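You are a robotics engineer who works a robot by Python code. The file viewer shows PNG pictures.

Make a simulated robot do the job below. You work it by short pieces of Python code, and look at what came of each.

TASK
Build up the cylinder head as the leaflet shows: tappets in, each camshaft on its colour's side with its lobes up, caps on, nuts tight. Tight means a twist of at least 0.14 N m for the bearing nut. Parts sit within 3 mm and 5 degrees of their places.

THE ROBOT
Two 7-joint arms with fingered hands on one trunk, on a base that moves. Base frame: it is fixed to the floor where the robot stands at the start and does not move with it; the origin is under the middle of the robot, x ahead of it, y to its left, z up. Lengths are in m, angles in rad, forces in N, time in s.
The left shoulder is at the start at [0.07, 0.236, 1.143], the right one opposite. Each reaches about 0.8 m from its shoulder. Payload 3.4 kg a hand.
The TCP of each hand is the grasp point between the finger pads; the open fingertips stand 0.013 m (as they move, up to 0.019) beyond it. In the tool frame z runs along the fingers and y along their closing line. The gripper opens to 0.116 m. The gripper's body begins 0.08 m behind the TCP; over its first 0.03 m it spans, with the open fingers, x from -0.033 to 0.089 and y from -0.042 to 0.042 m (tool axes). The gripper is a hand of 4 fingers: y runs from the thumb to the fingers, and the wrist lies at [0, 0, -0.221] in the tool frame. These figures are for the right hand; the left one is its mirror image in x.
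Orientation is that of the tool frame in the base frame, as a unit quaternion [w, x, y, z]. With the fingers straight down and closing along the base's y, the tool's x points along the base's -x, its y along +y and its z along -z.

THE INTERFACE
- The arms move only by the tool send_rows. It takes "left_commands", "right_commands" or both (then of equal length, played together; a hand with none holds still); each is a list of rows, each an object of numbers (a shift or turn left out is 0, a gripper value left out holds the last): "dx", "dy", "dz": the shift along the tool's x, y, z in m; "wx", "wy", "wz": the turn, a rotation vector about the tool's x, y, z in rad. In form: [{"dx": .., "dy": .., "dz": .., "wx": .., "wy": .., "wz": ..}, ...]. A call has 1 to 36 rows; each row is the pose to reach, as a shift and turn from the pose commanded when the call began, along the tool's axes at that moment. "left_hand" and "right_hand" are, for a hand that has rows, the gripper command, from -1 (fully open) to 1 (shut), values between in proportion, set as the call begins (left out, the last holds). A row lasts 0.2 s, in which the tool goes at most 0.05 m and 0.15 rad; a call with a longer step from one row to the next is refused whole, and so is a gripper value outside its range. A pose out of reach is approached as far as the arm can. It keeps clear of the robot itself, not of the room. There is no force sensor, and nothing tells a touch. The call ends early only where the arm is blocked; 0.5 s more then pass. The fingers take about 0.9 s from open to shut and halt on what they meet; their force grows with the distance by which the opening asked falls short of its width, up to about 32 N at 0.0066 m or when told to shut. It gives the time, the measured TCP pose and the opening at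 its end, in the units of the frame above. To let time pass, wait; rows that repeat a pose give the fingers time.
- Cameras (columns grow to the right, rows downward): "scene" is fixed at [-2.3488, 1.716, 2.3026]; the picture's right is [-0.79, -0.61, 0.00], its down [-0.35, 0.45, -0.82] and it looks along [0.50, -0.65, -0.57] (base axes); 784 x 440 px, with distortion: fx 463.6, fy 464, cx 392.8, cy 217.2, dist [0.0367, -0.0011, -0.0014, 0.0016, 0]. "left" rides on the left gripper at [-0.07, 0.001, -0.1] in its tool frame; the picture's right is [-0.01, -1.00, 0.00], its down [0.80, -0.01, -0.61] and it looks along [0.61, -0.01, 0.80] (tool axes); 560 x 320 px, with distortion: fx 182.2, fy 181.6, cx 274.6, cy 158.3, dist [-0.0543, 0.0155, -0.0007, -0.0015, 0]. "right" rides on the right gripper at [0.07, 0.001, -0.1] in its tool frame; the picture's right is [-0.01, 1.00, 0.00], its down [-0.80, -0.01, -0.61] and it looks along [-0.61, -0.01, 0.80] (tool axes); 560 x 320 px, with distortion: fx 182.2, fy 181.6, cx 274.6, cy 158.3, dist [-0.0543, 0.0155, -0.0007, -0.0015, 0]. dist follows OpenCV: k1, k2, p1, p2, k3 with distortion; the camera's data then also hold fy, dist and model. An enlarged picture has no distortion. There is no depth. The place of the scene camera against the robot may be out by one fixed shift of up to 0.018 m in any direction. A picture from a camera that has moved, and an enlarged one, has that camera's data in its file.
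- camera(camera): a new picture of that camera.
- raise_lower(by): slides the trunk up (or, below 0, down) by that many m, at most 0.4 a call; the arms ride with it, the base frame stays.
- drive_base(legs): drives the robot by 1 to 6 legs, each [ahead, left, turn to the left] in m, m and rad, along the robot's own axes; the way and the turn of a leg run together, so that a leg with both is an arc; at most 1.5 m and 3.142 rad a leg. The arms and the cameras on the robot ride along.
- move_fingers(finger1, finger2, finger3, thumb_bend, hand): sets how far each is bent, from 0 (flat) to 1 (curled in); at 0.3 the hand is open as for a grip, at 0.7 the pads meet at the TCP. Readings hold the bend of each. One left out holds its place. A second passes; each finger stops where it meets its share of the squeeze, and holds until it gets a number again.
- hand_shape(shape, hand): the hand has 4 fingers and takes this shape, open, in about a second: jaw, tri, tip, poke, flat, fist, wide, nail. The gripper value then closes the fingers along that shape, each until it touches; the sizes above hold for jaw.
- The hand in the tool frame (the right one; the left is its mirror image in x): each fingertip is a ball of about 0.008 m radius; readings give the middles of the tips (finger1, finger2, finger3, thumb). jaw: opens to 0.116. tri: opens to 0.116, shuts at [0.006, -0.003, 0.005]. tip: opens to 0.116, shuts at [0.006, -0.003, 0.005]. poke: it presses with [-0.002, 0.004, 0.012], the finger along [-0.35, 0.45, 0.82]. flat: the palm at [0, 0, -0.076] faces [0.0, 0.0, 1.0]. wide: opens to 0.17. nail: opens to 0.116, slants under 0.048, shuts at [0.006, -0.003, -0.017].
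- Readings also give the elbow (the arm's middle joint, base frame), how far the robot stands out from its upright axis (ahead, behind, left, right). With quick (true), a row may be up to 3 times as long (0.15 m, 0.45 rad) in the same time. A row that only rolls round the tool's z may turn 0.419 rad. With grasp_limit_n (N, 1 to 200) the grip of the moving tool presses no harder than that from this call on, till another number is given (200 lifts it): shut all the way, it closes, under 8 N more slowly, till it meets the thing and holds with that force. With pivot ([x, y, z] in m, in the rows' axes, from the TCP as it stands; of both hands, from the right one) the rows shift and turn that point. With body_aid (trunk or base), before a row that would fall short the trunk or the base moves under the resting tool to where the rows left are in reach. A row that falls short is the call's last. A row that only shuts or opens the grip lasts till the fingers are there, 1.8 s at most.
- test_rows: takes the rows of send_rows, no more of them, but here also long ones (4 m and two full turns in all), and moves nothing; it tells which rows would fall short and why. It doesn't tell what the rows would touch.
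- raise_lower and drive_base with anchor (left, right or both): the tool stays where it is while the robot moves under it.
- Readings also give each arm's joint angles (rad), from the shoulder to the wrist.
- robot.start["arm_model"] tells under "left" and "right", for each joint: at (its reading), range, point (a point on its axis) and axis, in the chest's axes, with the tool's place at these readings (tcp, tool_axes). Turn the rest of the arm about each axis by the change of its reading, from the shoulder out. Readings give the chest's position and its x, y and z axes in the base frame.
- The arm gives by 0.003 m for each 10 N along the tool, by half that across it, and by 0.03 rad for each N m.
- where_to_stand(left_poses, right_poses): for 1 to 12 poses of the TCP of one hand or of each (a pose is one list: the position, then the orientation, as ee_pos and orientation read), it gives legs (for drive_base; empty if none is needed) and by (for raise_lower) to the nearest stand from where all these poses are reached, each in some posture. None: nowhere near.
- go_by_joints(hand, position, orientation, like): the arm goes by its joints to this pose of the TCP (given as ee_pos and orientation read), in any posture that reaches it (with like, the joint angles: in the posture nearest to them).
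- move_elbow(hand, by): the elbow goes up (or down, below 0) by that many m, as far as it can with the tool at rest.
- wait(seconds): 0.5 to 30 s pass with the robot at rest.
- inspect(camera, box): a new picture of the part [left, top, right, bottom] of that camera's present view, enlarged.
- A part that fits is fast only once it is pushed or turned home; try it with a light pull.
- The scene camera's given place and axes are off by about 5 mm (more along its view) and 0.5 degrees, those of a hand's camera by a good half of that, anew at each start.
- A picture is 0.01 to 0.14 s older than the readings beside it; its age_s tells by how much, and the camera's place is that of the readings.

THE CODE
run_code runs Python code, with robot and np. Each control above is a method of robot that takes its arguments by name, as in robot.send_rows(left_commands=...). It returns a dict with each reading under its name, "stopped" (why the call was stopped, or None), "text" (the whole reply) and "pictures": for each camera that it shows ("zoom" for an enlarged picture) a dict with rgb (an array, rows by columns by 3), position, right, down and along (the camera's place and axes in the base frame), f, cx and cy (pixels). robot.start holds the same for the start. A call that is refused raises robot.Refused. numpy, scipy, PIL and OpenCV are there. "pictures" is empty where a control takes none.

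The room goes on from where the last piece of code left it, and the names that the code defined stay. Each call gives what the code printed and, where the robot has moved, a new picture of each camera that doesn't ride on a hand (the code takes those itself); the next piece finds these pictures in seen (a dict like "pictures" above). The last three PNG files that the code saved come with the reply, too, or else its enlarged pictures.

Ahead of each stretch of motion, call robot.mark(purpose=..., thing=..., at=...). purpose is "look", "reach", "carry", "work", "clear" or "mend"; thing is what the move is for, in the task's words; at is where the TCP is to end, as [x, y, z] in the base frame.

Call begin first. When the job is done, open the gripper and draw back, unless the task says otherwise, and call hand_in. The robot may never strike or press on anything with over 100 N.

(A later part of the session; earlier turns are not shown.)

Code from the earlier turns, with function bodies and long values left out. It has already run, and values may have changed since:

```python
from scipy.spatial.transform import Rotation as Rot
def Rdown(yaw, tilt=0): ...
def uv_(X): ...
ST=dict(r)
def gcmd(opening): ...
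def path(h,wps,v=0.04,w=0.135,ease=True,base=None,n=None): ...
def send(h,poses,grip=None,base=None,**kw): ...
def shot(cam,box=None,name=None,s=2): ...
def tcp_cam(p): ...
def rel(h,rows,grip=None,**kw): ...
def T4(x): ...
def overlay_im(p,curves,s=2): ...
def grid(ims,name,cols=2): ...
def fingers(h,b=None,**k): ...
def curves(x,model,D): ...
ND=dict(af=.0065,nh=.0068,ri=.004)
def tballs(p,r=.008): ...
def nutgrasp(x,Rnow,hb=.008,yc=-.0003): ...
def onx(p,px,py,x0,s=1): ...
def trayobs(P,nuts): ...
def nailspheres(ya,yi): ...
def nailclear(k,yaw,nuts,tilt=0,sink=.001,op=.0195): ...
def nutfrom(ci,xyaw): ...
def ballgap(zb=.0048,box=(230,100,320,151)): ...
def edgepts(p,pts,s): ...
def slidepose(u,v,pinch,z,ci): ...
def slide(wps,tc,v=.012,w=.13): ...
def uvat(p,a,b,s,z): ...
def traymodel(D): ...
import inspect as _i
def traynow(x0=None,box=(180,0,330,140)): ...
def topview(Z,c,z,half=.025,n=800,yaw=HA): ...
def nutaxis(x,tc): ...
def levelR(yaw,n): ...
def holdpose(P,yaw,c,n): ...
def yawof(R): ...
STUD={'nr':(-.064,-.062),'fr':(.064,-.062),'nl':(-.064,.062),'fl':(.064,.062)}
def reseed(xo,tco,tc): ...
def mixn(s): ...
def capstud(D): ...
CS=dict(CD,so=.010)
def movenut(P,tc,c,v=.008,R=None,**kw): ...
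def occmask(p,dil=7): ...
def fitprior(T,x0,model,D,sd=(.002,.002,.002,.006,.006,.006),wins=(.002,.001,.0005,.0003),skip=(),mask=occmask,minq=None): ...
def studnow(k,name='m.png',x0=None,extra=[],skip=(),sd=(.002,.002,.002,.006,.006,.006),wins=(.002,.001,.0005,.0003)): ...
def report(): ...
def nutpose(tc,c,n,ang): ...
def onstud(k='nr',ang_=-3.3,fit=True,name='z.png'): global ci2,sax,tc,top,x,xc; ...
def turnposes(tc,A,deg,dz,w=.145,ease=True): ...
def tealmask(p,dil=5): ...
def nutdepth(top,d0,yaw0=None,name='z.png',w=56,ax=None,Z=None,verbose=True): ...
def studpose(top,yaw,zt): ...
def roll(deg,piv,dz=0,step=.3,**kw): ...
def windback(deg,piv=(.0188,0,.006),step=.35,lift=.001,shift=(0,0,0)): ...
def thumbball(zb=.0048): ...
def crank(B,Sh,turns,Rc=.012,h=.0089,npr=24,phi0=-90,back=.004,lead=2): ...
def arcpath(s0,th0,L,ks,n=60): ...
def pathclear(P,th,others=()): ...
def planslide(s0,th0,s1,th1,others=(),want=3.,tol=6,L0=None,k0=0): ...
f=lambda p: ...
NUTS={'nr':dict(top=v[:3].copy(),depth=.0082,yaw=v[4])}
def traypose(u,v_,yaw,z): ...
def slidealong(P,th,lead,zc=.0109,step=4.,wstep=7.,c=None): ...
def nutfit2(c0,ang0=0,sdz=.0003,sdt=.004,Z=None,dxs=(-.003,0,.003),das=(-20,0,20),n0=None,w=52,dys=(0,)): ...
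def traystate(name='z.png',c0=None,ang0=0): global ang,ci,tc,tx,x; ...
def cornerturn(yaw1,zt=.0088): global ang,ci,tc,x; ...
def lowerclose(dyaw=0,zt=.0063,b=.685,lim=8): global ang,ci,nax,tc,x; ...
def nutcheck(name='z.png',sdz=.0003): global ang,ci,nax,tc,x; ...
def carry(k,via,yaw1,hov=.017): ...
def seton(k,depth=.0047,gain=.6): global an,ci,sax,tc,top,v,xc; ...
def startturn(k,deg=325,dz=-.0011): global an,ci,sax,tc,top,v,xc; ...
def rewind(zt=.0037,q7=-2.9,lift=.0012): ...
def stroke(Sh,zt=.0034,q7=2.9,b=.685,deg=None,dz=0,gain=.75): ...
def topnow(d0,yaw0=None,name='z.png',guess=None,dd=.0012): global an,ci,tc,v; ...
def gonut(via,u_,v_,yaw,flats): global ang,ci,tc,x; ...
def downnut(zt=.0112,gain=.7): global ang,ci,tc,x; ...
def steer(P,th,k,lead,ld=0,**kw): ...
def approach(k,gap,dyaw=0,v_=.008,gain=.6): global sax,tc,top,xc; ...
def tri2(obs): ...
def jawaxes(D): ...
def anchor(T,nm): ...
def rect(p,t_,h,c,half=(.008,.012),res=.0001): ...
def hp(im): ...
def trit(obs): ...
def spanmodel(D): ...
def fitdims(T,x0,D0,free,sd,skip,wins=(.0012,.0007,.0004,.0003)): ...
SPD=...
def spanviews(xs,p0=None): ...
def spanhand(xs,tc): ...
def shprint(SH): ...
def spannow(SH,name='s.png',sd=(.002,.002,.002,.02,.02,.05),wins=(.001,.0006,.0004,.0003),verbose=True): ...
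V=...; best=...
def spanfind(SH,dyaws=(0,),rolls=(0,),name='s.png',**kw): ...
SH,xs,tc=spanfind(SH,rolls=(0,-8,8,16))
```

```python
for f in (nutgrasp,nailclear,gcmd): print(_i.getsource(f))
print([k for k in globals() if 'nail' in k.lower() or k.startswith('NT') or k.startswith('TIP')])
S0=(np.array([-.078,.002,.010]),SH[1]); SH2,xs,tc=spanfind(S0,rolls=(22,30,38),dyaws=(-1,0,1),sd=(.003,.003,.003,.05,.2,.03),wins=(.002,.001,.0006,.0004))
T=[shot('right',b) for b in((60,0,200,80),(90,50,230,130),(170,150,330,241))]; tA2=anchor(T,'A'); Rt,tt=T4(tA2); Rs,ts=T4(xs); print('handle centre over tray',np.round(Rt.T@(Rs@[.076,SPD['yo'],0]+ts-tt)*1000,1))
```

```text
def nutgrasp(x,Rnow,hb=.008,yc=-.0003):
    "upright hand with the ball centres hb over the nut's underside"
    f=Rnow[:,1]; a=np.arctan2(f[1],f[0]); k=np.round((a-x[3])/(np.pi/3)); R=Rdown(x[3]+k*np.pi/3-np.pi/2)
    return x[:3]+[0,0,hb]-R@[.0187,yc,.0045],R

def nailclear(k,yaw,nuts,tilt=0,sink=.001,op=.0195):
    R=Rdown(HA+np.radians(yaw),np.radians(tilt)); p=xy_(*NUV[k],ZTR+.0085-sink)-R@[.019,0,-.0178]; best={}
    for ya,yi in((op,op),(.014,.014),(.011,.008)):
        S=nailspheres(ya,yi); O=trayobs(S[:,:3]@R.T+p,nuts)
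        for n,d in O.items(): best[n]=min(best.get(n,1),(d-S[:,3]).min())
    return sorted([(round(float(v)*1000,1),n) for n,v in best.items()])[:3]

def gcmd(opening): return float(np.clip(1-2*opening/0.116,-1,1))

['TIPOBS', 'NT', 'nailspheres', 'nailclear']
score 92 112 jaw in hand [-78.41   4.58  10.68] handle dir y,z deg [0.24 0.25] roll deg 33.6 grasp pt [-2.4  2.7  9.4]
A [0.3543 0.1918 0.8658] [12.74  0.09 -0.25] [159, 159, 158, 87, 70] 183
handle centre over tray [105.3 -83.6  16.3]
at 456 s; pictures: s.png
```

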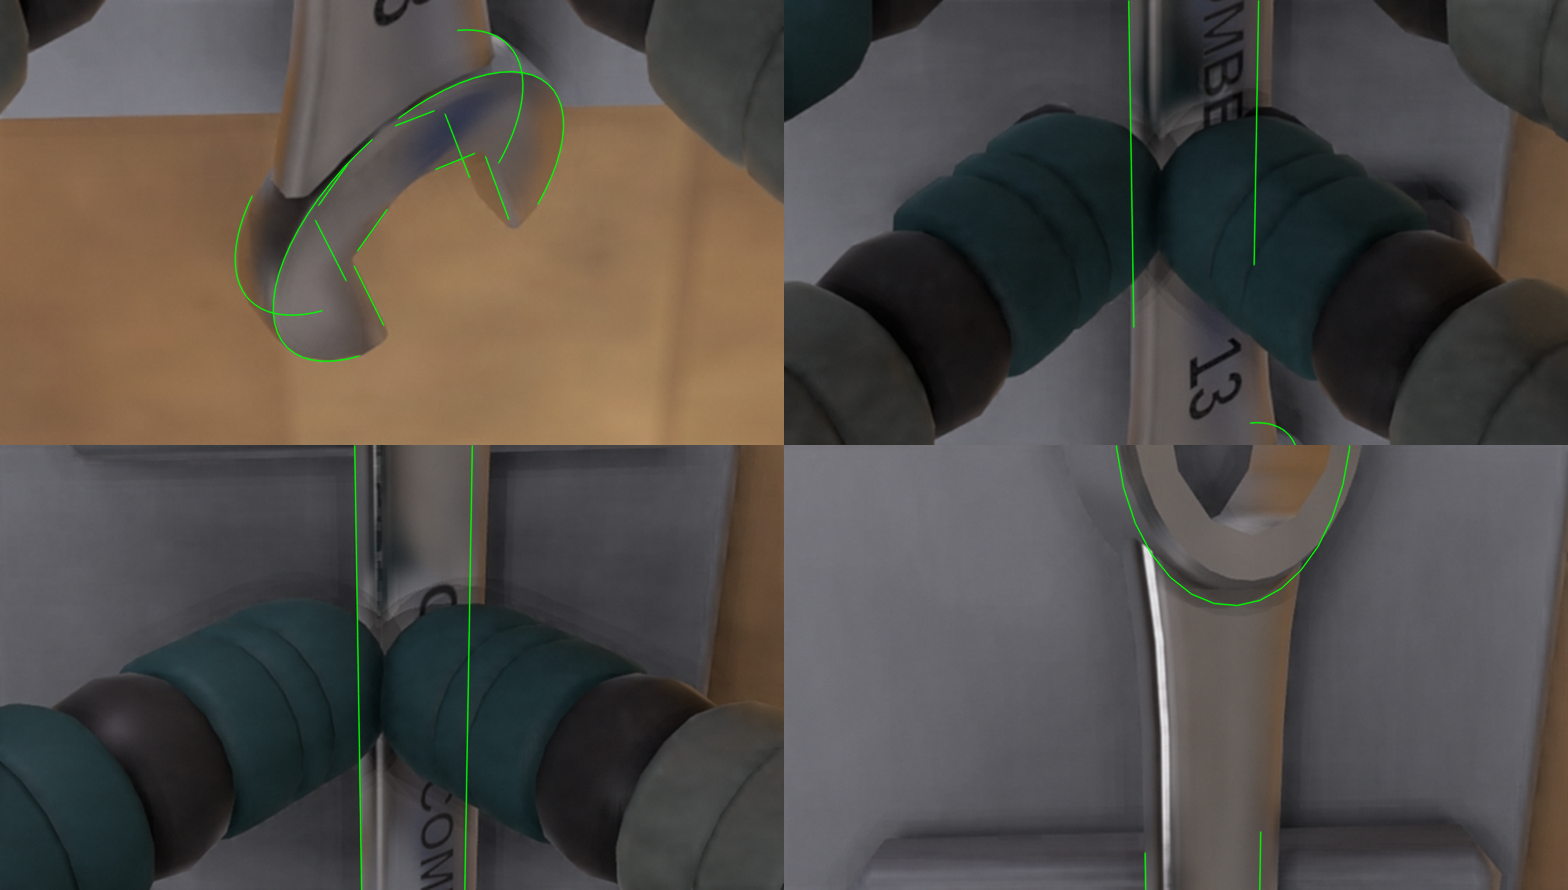

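```python
robot.mark(purpose='mend',thing='spanner',at=[float(a) for a in tc[0]+tc[1]@[.004,.001,.0095]])
rel('right',[(0,0,0,0,0,0)],grip=gcmd(.026),grasp_limit_n=200); print(ST['right_opening'],ST['right_fingertips'])
SH,xs,tc=spanfind((np.array([-.078,.004,.0105]),np.diag([1.,-1,-1])),dyaws=(-1.5,0,1.5),sd=(.003,.003,.003,.05,.005,.005),wins=(.002,.001,.0006,.0004),name=None)
T=[shot('right',b) for b in((60,0,200,80),(90,50,230,130),(170,150,330,241))]; tA2=anchor(T,'A'); Rt,tt=T4(tA2); Rs,ts=T4(xs)
G=Rs@[.081,SPD['yo'],0]+ts; Gt=Rt.T@(G-tt); print('grasp point on tray',np.round(Gt*1000,1))
if abs(Gt[2]-.0147)<.001:
    Gt[2]=.0147; G=Rt@Gt+tt; Rg=Rdown(xs[3]+np.pi); tg=(G-Rg@[0,0,.0002],Rg)
    send('right',path('right',[tg],v=.006,base=tc),base=tc)
    SH,xs,tc=spanfind((np.array([-.081,.0027,.0002]),np.diag([1.,-1,-1])),sd=(.003,.003,.003,.05,.005,.005)); print(ST['right_fingertips'])
```

```text
0.0258 [[0.0188, 0.0211, 0.0041], [-0.019, 0.0201, 0.0039], [-0.0193, -0.0203, 0.004], [0.0192, -0.021, 0.0049]]
score 108 150 jaw in hand [-76.97   4.64  10.42] handle dir y,z deg [ 0.45 -0.07] roll deg 0.48 grasp pt [-0.9  2.5 10.3]
A [0.3528 0.192  0.867 ] [12.76 -0.06 -0.17] [172, 171, 83, 37, 25] 186
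grasp point on tray [105.6 -77.8  14.1]
score 106 144 jaw in hand [-79.92   2.65  -0.02] handle dir y,z deg [-0.06  0.21] roll deg 0.54 grasp pt [-3.9 -0.2  0.2]
[[0.0182, 0.0209, 0.0051], [-0.0193, 0.0216, 0.0045], [-0.0196, -0.0207, 0.0041], [0.0192, -0.021, 0.0049]]
at 458 s; pictures: scene, s.png
```

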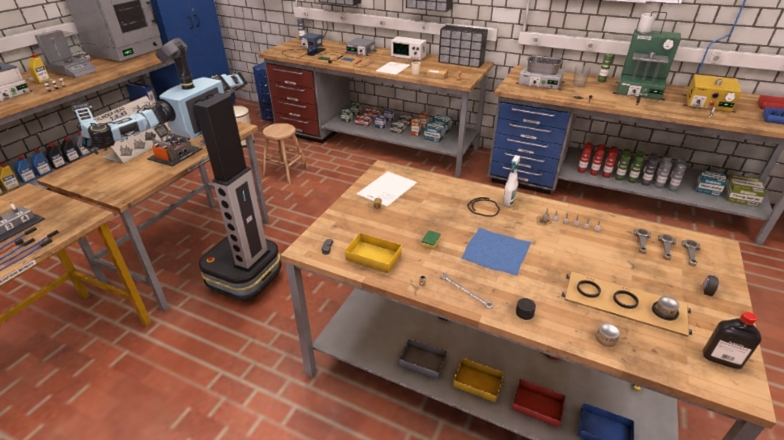

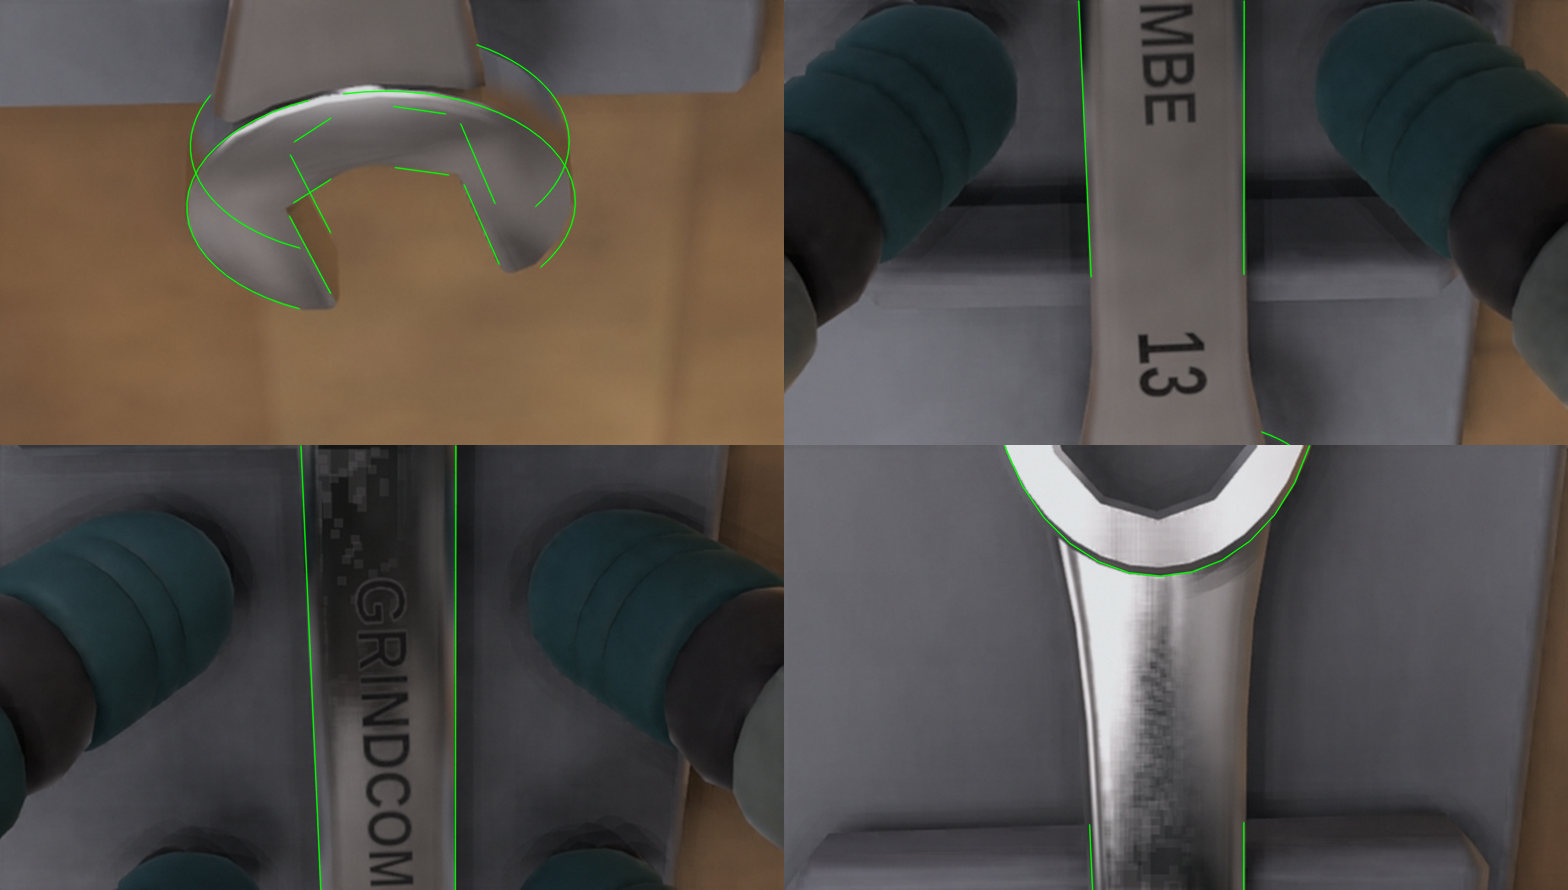

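```python
import inspect
p=shot('right',name='r.png'); 
SH,xs,tc=spanfind(SH)
ps=shot('scene',(330,120,490,210),name='sc.png',s=1)
print(ST['text'][:2500])
```

```text
score 107 144 jaw in hand [-79.42   2.69  -0.4 ] handle dir y,z deg [-0.13  0.38] roll deg 0.71 grasp pt [-3.4 -0.2  0.1]
time_s: 458.0
left_ee_pos: [0.2427, 0.9335, 1.1381]
left_orientation: [-0.003, -0.109, 0.994, 0.007]
left_opening: 0.0334
left_shape: jaw
left_bend: [0.59, 0.59, 0.59, 0.58]
left_fingertips: [[-0.0187, 0.0241, 0.0042], [0.0186, 0.0237, 0.0045], [0.0188, -0.0238, 0.0036], [-0.0179, -0.024, 0.0036]]
left_joint angles: [1.255, 1.55, -1.14, 2.066, -1.534, 1.686, -1.07]
left_elbow: [-0.0557, 0.9855, 1.329]
right_ee_pos: [0.4208, 0.2139, 0.8819]
right_orientation: [-0.002, 0.631, 0.776, 0.001]
right_opening: 0.0261
right_shape: jaw
right_bend: [0.61, 0.61, 0.61, 0.61]
right_fingertips: [[0.0182, 0.0209, 0.0051], [-0.0193, 0.0216, 0.0045], [-0.0196, -0.0207, 0.0041], [0.0192, -0.021, 0.0049]]
right_joint angles: [0.89, 1.258, -1.491, 1.806, -1.93, 1.072, -2.48]
right_elbow: [0.2269, 0.0287, 1.2567]
right joints allow a turn about the tool's z of: [5.585, -0.524]
trunk travel left (down, up): [-0.833, 0.107]
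robot x, y, heading: [-0.0375, 0.4659, 0.232]
stands out: [0.478, 0.263, 0.572, 0.552]
chest position: [-0.0339, 0.4683, 1.3247]
chest axes: [[0.9726, 0.2325, -0.0019], [-0.2325, 0.9726, -0.0001], [0.0019, 0.0005, 1.0]]
at 458 s; pictures: r.png, s.png, sc.png
```

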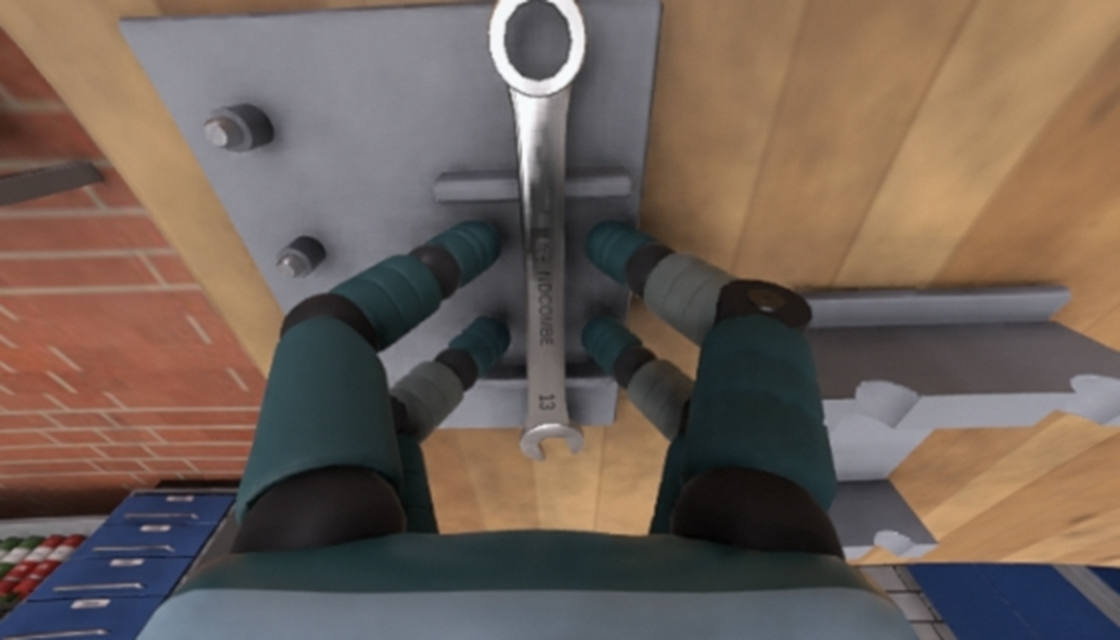

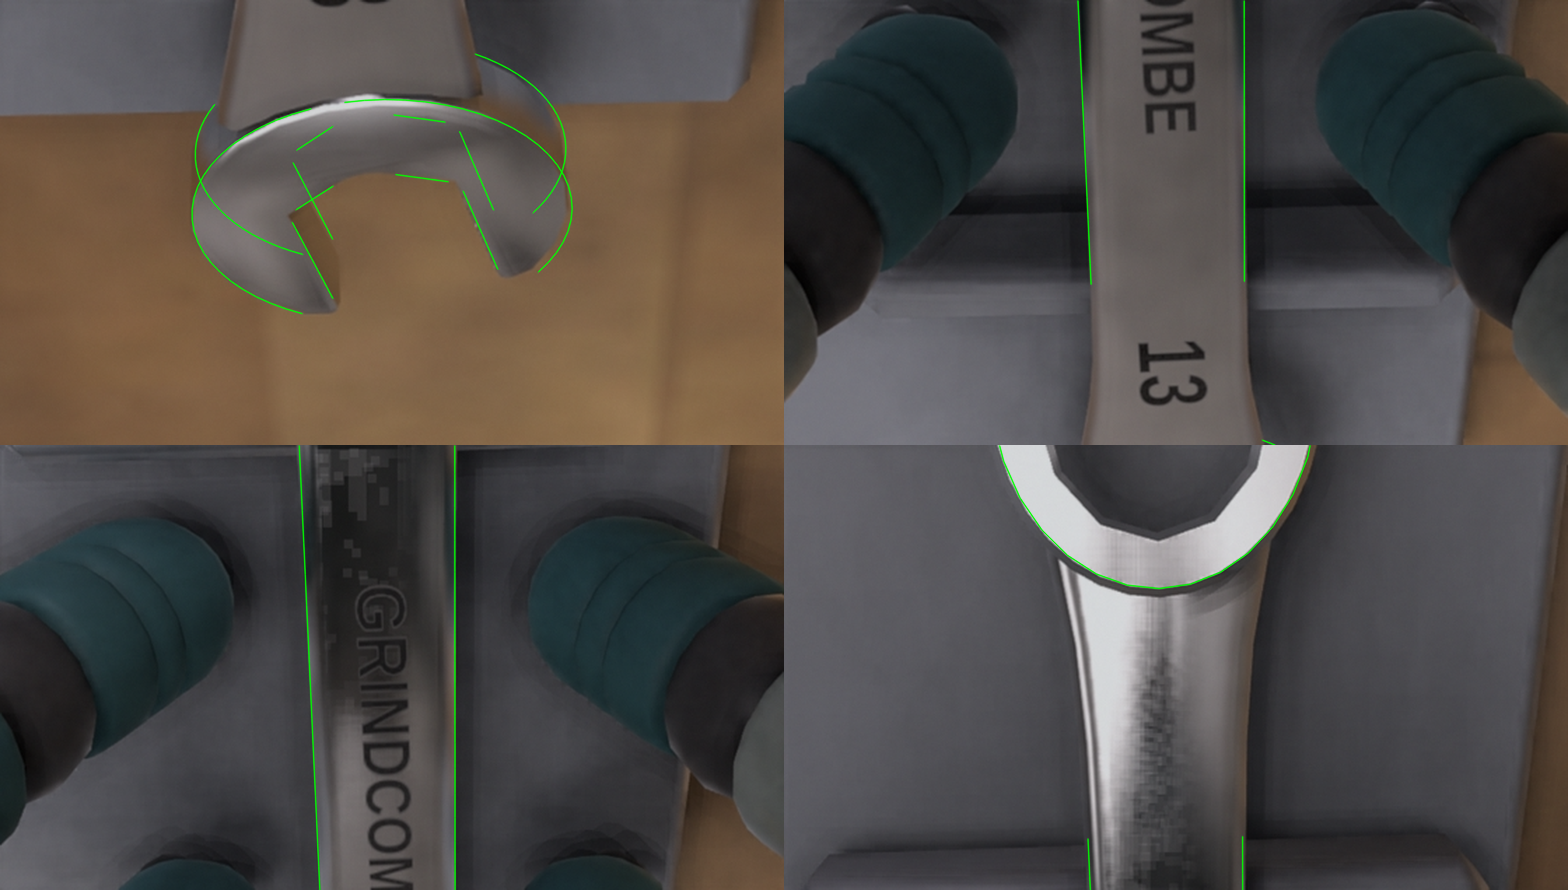

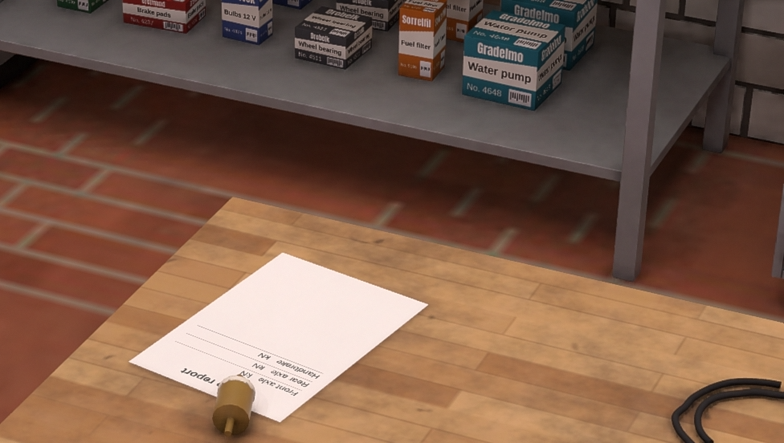

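```python
print(STUD, NUTS, ND, CS)
p=shot('scene',name='sc.png',s=2)
```

```text
{'nr': (-0.064, -0.062), 'fr': (0.064, -0.062), 'nl': (-0.064, 0.062), 'fl': (0.064, 0.062)} {'nr': {'top': array([0.3726, 0.4017, 0.9864]), 'depth': 0.0082, 'yaw': np.float64(1.4659392191586815)}, 'fl': {'top': array([0.4689, 0.5504, 0.9871]), 'depth': 0.0061, 'yaw': np.float64(0.578517453412062)}, 'fr': {'top': array([0.4968, 0.4293, 0.9862]), 'depth': 0.00603, 'yaw': np.float64(0.388659210131865)}, 'nl': {'top': array([0.3439, 0.5214, 0.9872]), 'depth': 0.00578, 'yaw': np.float64(0.9190382286909753)}} {'af': 0.00648, 'nh': 0.0065, 'ri': 0.0044} {'L': 0.075, 'W': 0.009, 'H': 0.022, 'hx': 0.064, 'hr': 0.0055, 'so': 0.01}
at 458 s; pictures: sc.png
```

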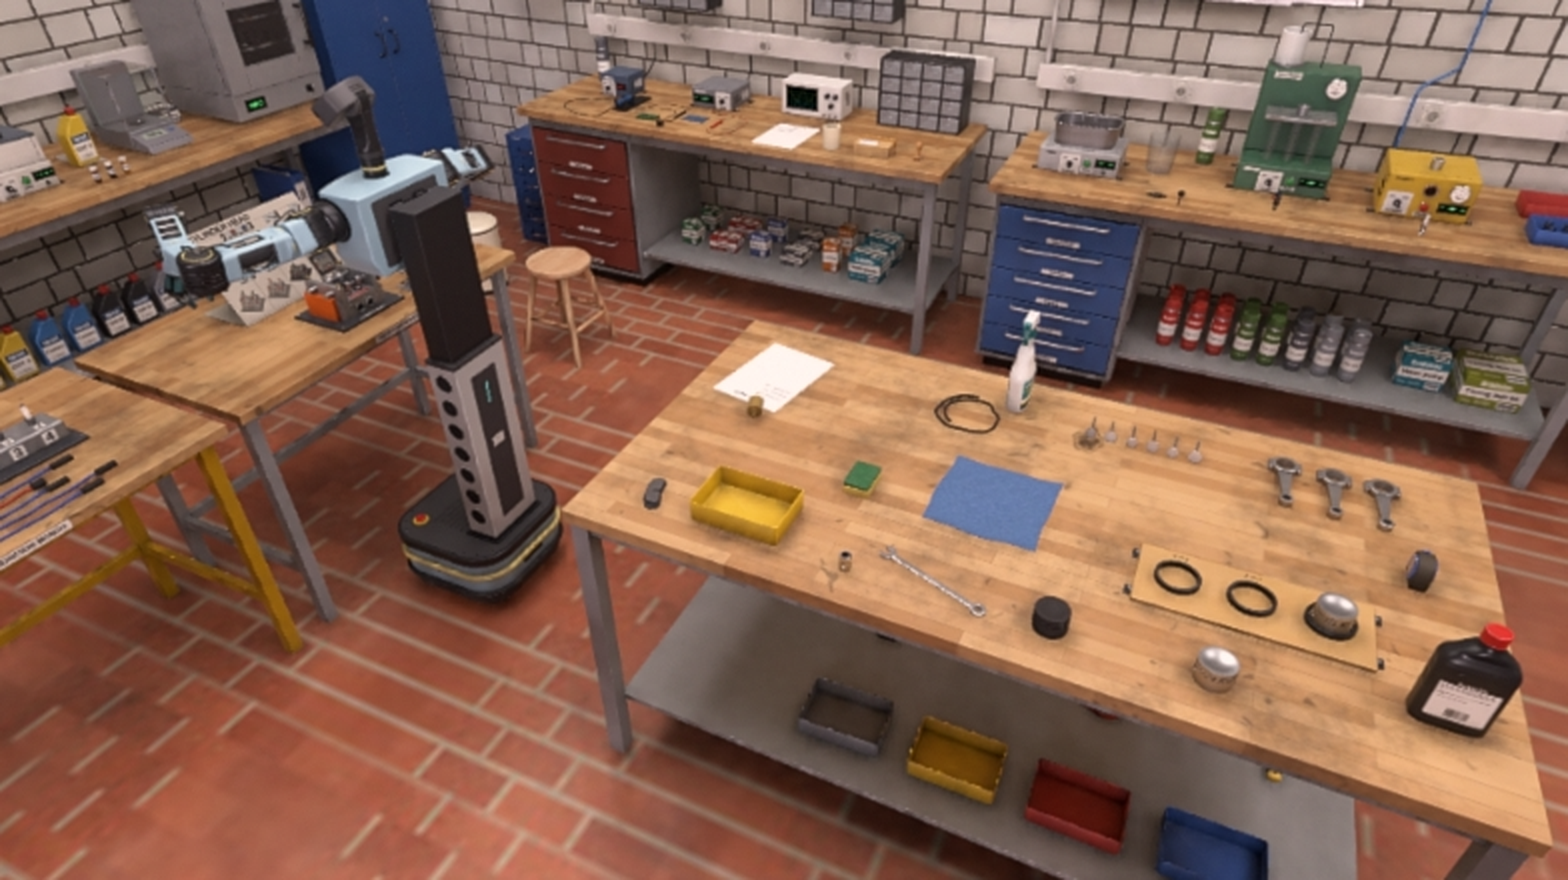

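```python
robot.mark(purpose='reach',thing='spanner',at=[float(a) for a in tc[0]])
fingers('right',.69)
SH,xs,tc=spanfind(SH,rolls=(0,-15,15))
p=shot('right',(190,80,350,171),name='r.png',s=1)
```

```text
right [0.71, 0.72, 0.7, 0.69] [[0.019, 0.0071, 0.0037], [-0.0196, 0.0055, 0.0031], [-0.0191, -0.0082, 0.0038], [0.019, -0.0078, 0.0035]] 0.0 459.3
score 22 34 jaw in hand [-79.82   2.55  -1.69] handle dir y,z deg [-0.1   1.92] roll deg 3.08 grasp pt [-3.9 -0.3  0.7]
at 459 s; pictures: scene, s.png, r.png
```

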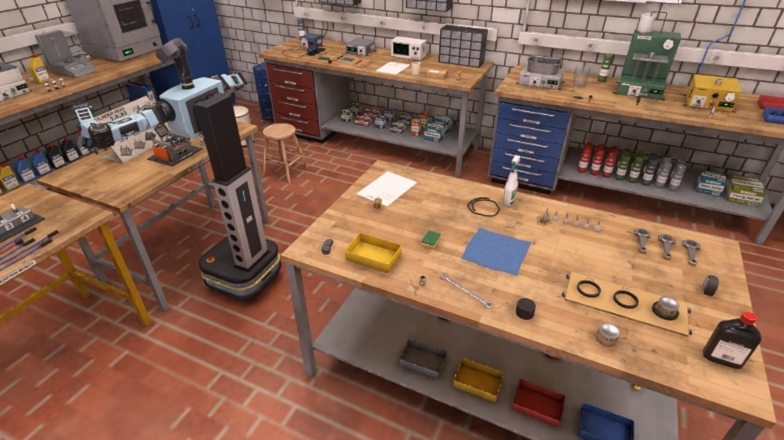

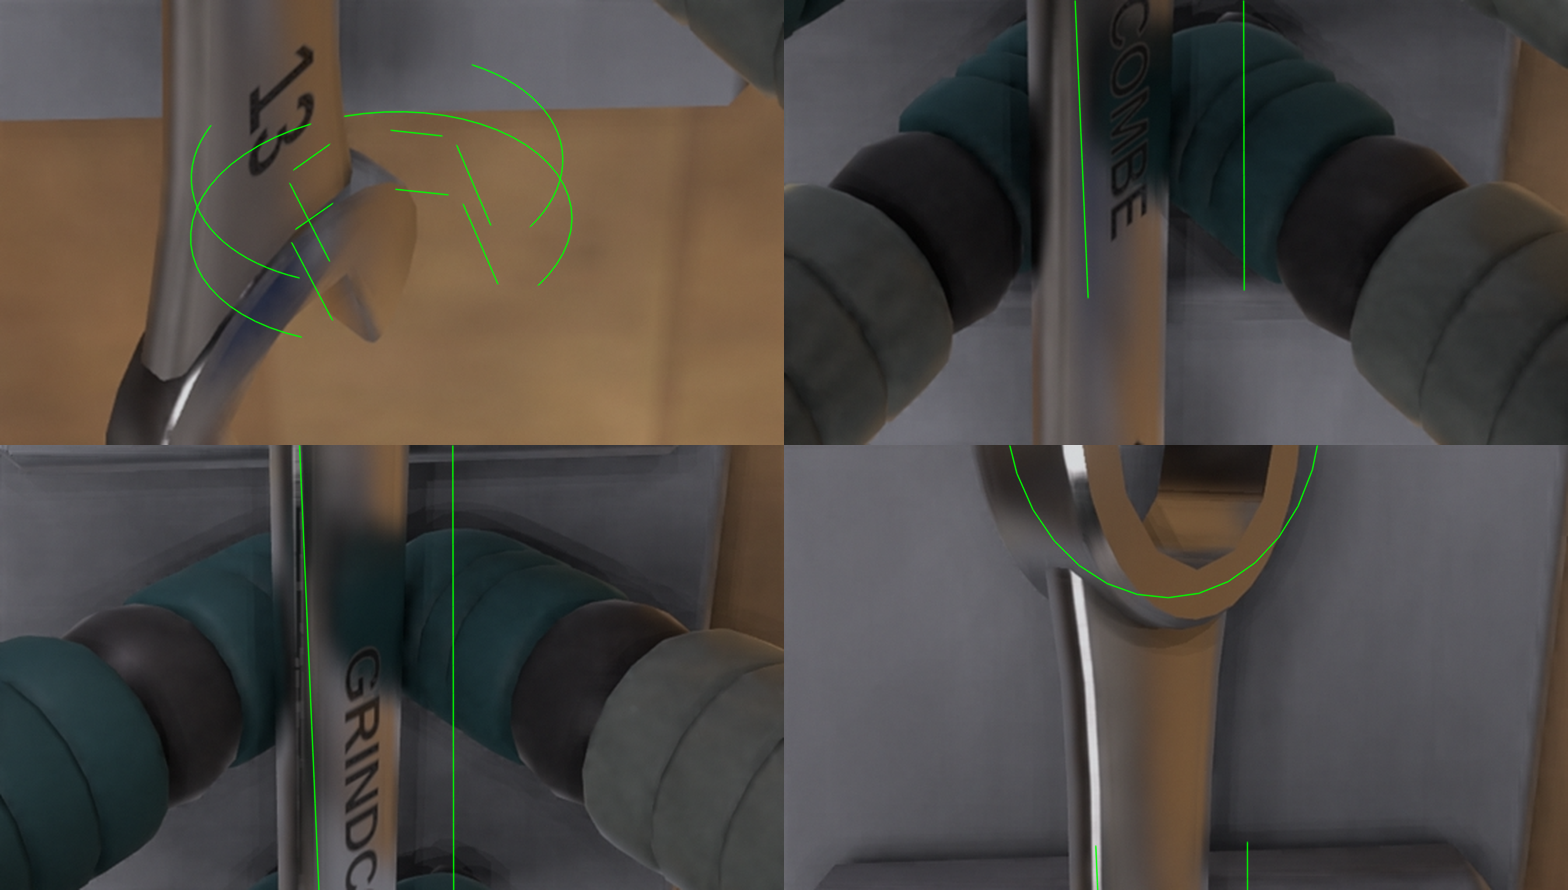

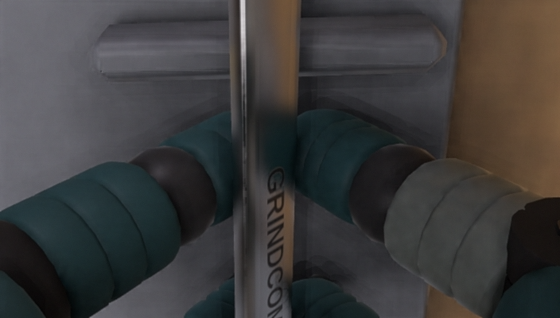

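```python
best=None
for dy,dz,rl in ((-.003,-.006,50),(-.003,-.006,-50),(-.004,-.009,55),(-.004,-.009,-55),(-.003,-.004,-45),(-.003,-.004,45)):
    S0=(np.array([-.0795,.0027+dy,dz]),np.array([[1,0,0],[0,-1,0],[0,0,-1.]]))
    try:
        print(dy,dz,rl,end=' '); S2,x2,tc=spanfind(S0,rolls=(rl,),name='s%d.png'%(1 if rl>0 else 2),wins=(.003,.0015,.0008,.0004),sd=(.003,.003,.003,.2,.2,.05))
    except Exception as e: print(e)
p=shot('right',name='r.png')
```

```text
-0.003 -0.006 50 score 27 54 jaw in hand [-76.05  -4.08  -5.03] handle dir y,z deg [ 1.84 -7.97] roll deg 46.16 grasp pt [ -1.1  -3.3 -17.8]
-0.003 -0.006 -50 score 32 46 jaw in hand [-80.97  -4.98  -3.74] handle dir y,z deg [ 2.22 -3.64] roll deg -42.23 grasp pt [-5.  -3.9 -6.6]
-0.004 -0.009 55 score 26 55 jaw in hand [-78.23  -3.74  -7.39] handle dir y,z deg [ 1.61 -4.23] roll deg 45.22 grasp pt [ -2.6  -3.3 -15.1]
-0.004 -0.009 -55 score 30 46 jaw in hand [-80.42  -5.    -4.35] handle dir y,z deg [ 2.2  -3.54] roll deg -41.72 grasp pt [-4.4 -3.9 -7.1]
-0.003 -0.004 -45 score 18 35 jaw in hand [-80.46  -1.84  -2.55] handle dir y,z deg [ 0.37 -0.76] roll deg -40.58 grasp pt [-4.4 -3.3 -1.6]
-0.003 -0.004 45 score 33 56 jaw in hand [-75.81  -4.44  -4.7 ] handle dir y,z deg [ 2.21 -7.72] roll deg 46.39 grasp pt [ -0.8  -3.1 -17.1]
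at 459 s; pictures: s2.png, s1.png, r.png
```

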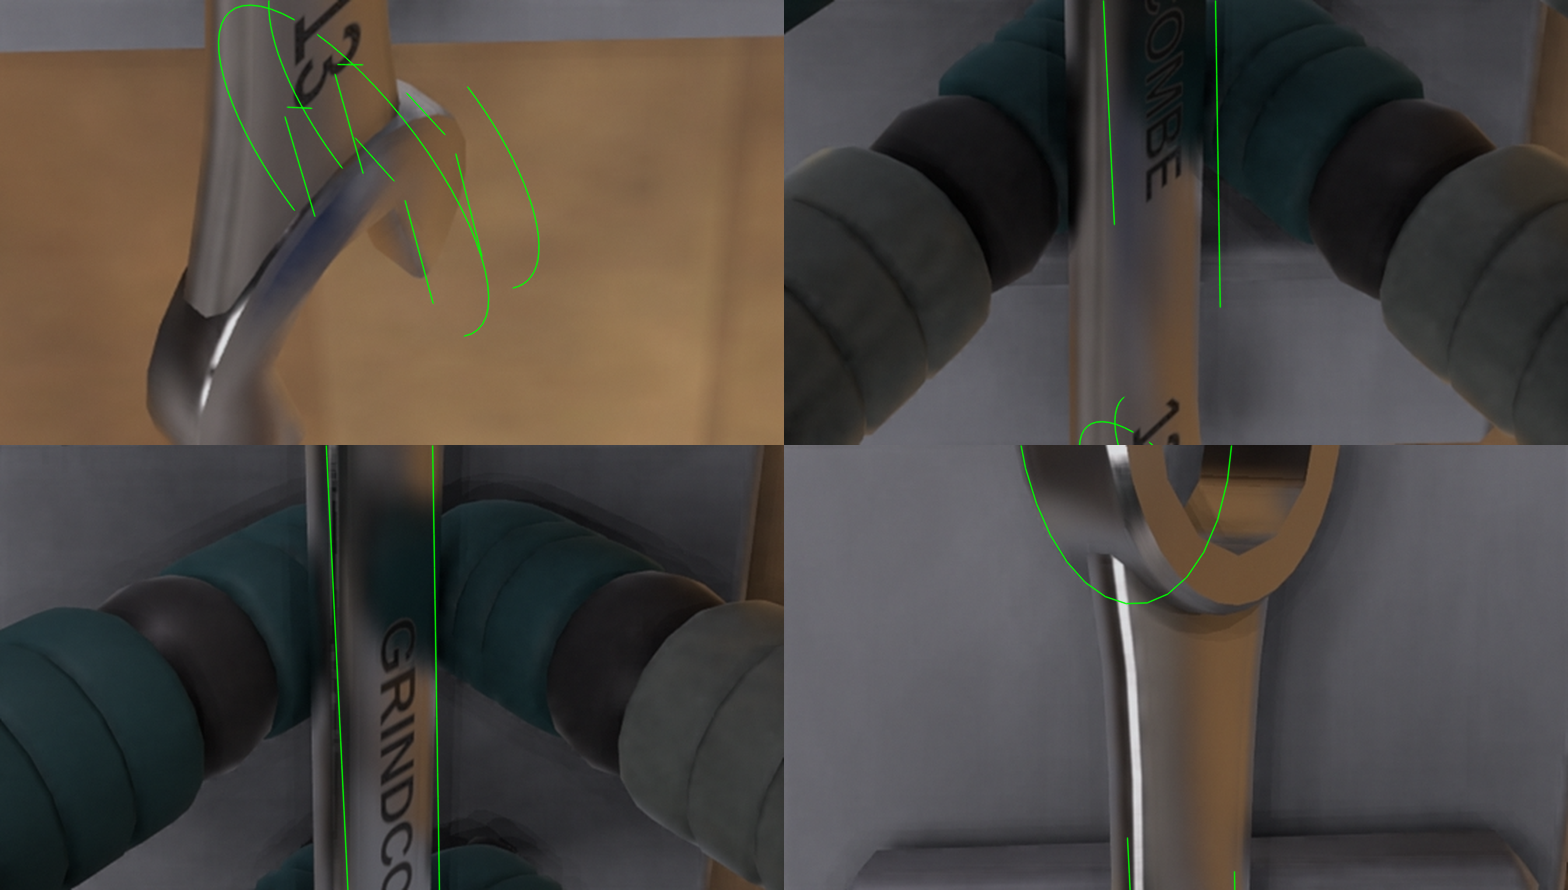

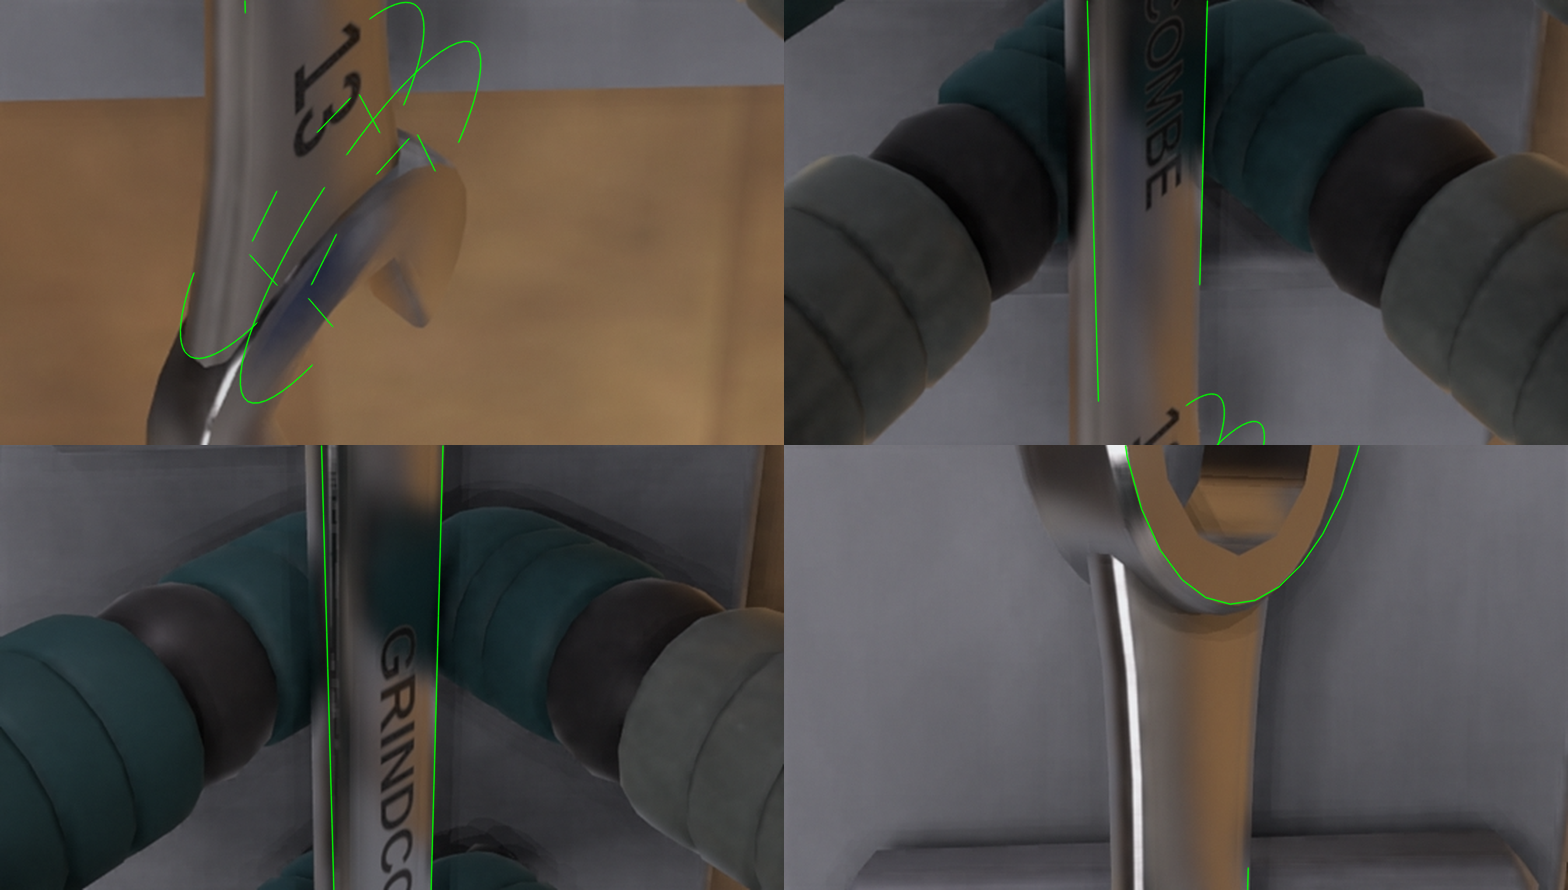

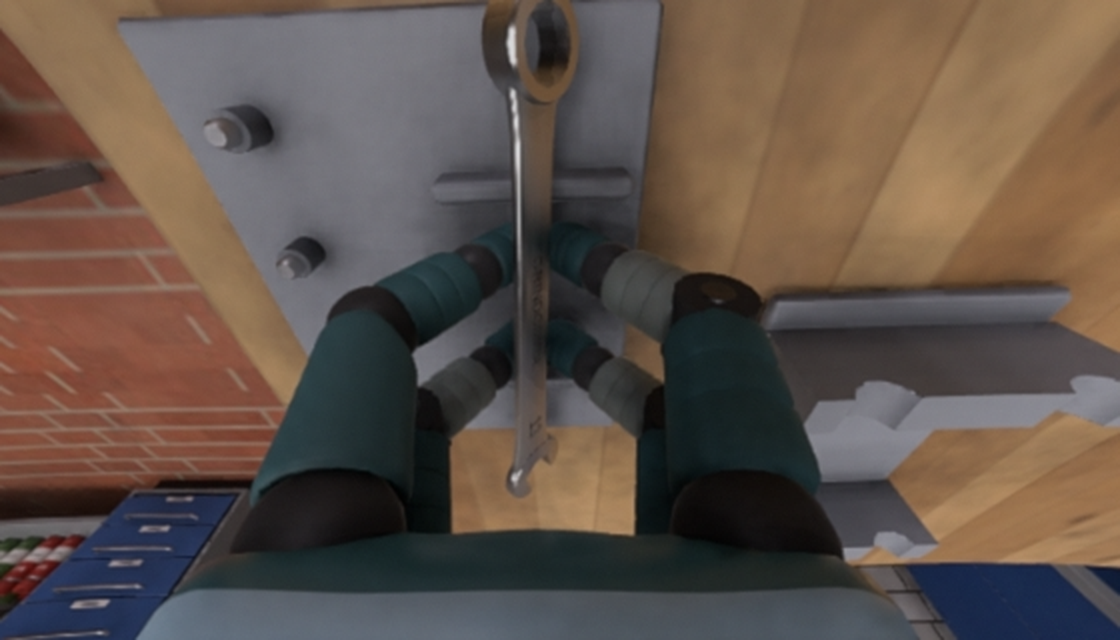

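```python
robot.mark(purpose='mend',thing='spanner',at=[float(a) for a in tc[0]])
rel('right',[(0,0,0,0,0,0)],grip=gcmd(.008),grasp_limit_n=4)
print(ST['time_s'],ST['right_opening'],ST['right_fingertips'])
a=shot('right',(190,80,370,183))['rgb']
rel('right',[(0,0,0,0,0,0)],grip=gcmd(.022),grasp_limit_n=4)
print(ST['time_s'],ST['right_opening'],ST['right_fingertips'])
b=shot('right',(190,80,370,183))['rgb']
grid([a,b],'g.png')
S0=(np.array([-.0795,.0007,0]),np.array([[1,0,0],[0,-1,0],[0,0,-1.]]))
SH,xs,tc=spanfind(S0,wins=(.003,.0015,.0008,.0004,.0003),sd=(.003,.003,.002,.05,.1,.03))
```

```text
459.8 0.0088 [[0.0191, 0.0111, 0.0043], [-0.019, 0.0127, 0.0046], [-0.0185, -0.0129, 0.0042], [0.0189, -0.0114, 0.0039]]
460.5 0.022 [[0.0192, 0.0194, 0.0044], [-0.0186, 0.0188, 0.0048], [-0.0192, -0.0192, 0.0052], [0.0191, -0.0187, 0.0035]]
score 61 90 jaw in hand [-81.09  -6.63  -0.63] handle dir y,z deg [2.75 2.19] roll deg 14.82 grasp pt [-5.1 -5.6  1.6]
at 461 s; pictures: scene, g.png, s.png
```

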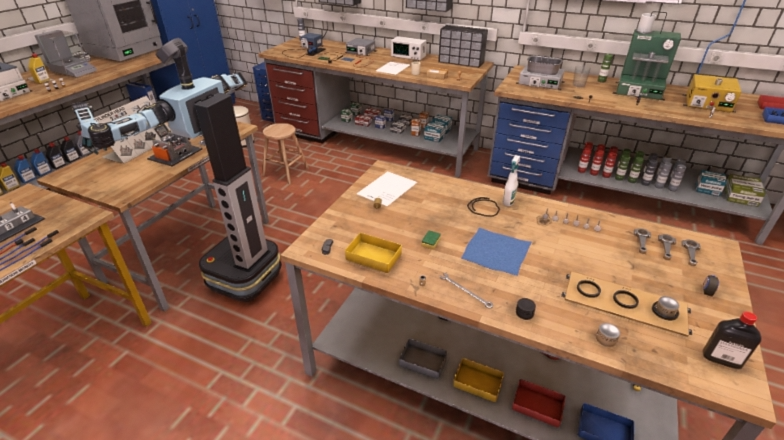

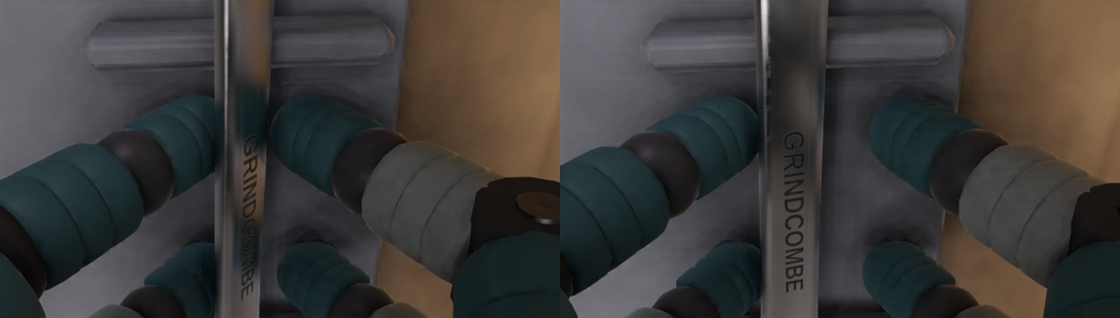

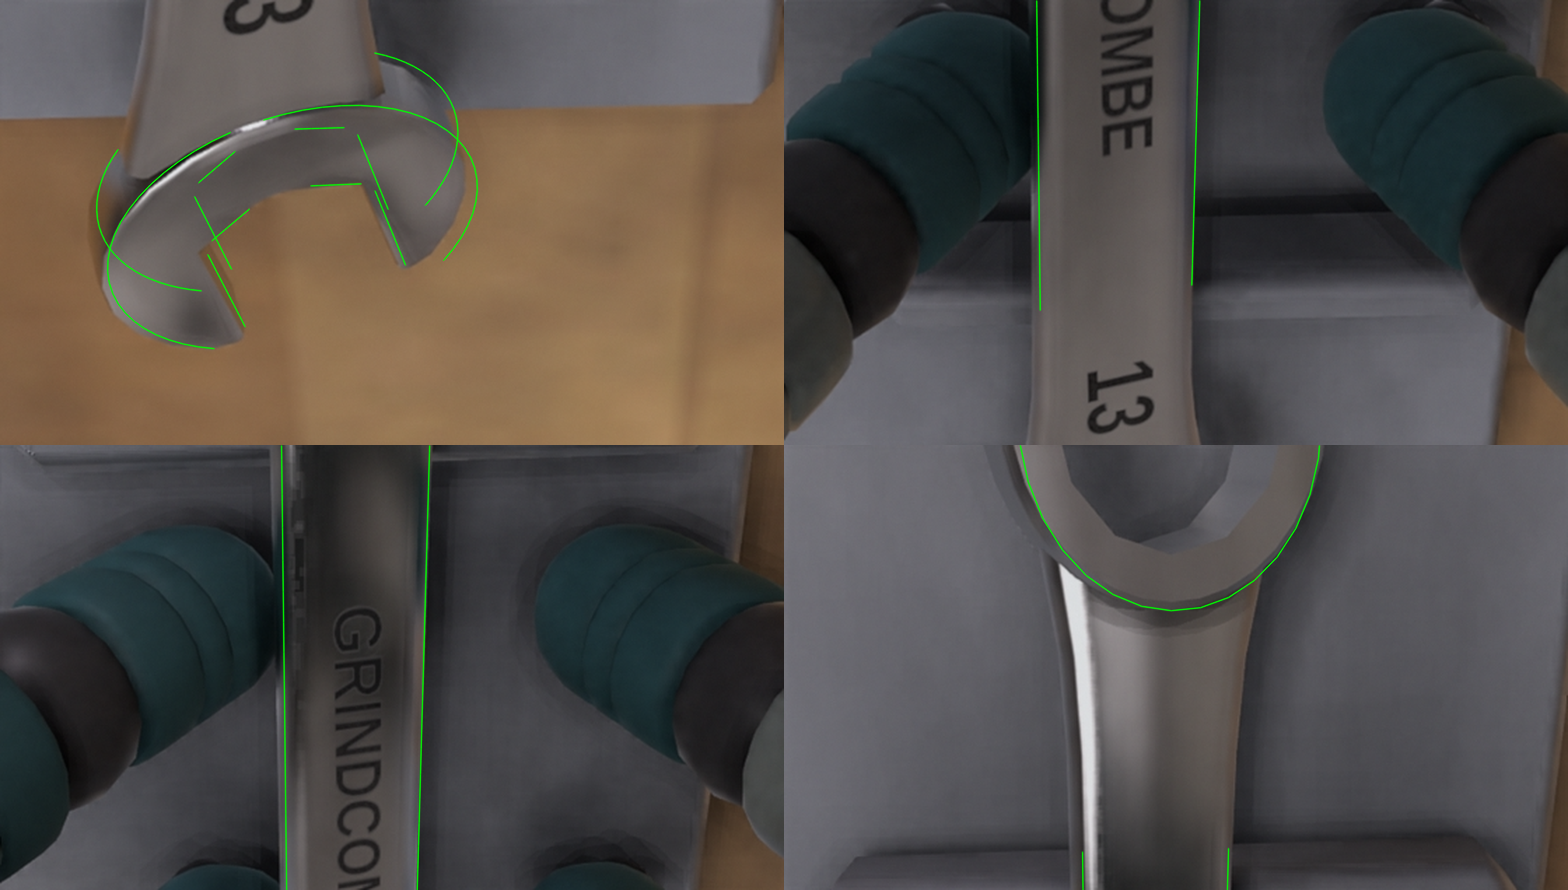

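```python
robot.mark(purpose='reach',thing='spanner',at=[float(a) for a in tc[0]+tc[1]@[-.002,-.005,-.004]])
rel('right',[(0,0,0,0,0,0),(-.0005,-.003,-.001,0,0,.02),(-.001,-.0052,-.0036,0,0,.045)],grip=gcmd(.028),grasp_limit_n=4)
print(ST['time_s'],ST['right_opening'],ST['right_fingertips'])
S0=(np.array([-.080,.0027,.004]),np.array([[1,0,0],[0,-1,0],[0,0,-1.]]))
SH,xs,tc=spanfind(S0,wins=(.003,.0015,.0008,.0004,.0003),sd=(.003,.003,.002,.05,.05,.03))
SH,xs,tc=spanfind(SH)
print(uv_(xs[:3]),np.degrees(xs[3:]),uv_(tc[0]))
```

```text
462.0 0.028 [[0.0194, 0.0217, 0.0034], [-0.0194, 0.0219, 0.0056], [-0.0192, -0.0222, 0.0055], [0.0192, -0.0221, 0.0049]]
score 107 145 jaw in hand [-79.87   2.42   2.73] handle dir y,z deg [0.07 0.22] roll deg 0.65 grasp pt [-3.9 -0.2  3. ]
score 109 143 jaw in hand [-79.87   2.41   2.72] handle dir y,z deg [0.07 0.24] roll deg 0.78 grasp pt [-3.9 -0.2  3. ]
[0.4514 0.0326 0.881 ] [99.0962  0.7692  0.0197] [0.4546 0.1124 0.884 ]
at 462 s; pictures: scene, s.png
```

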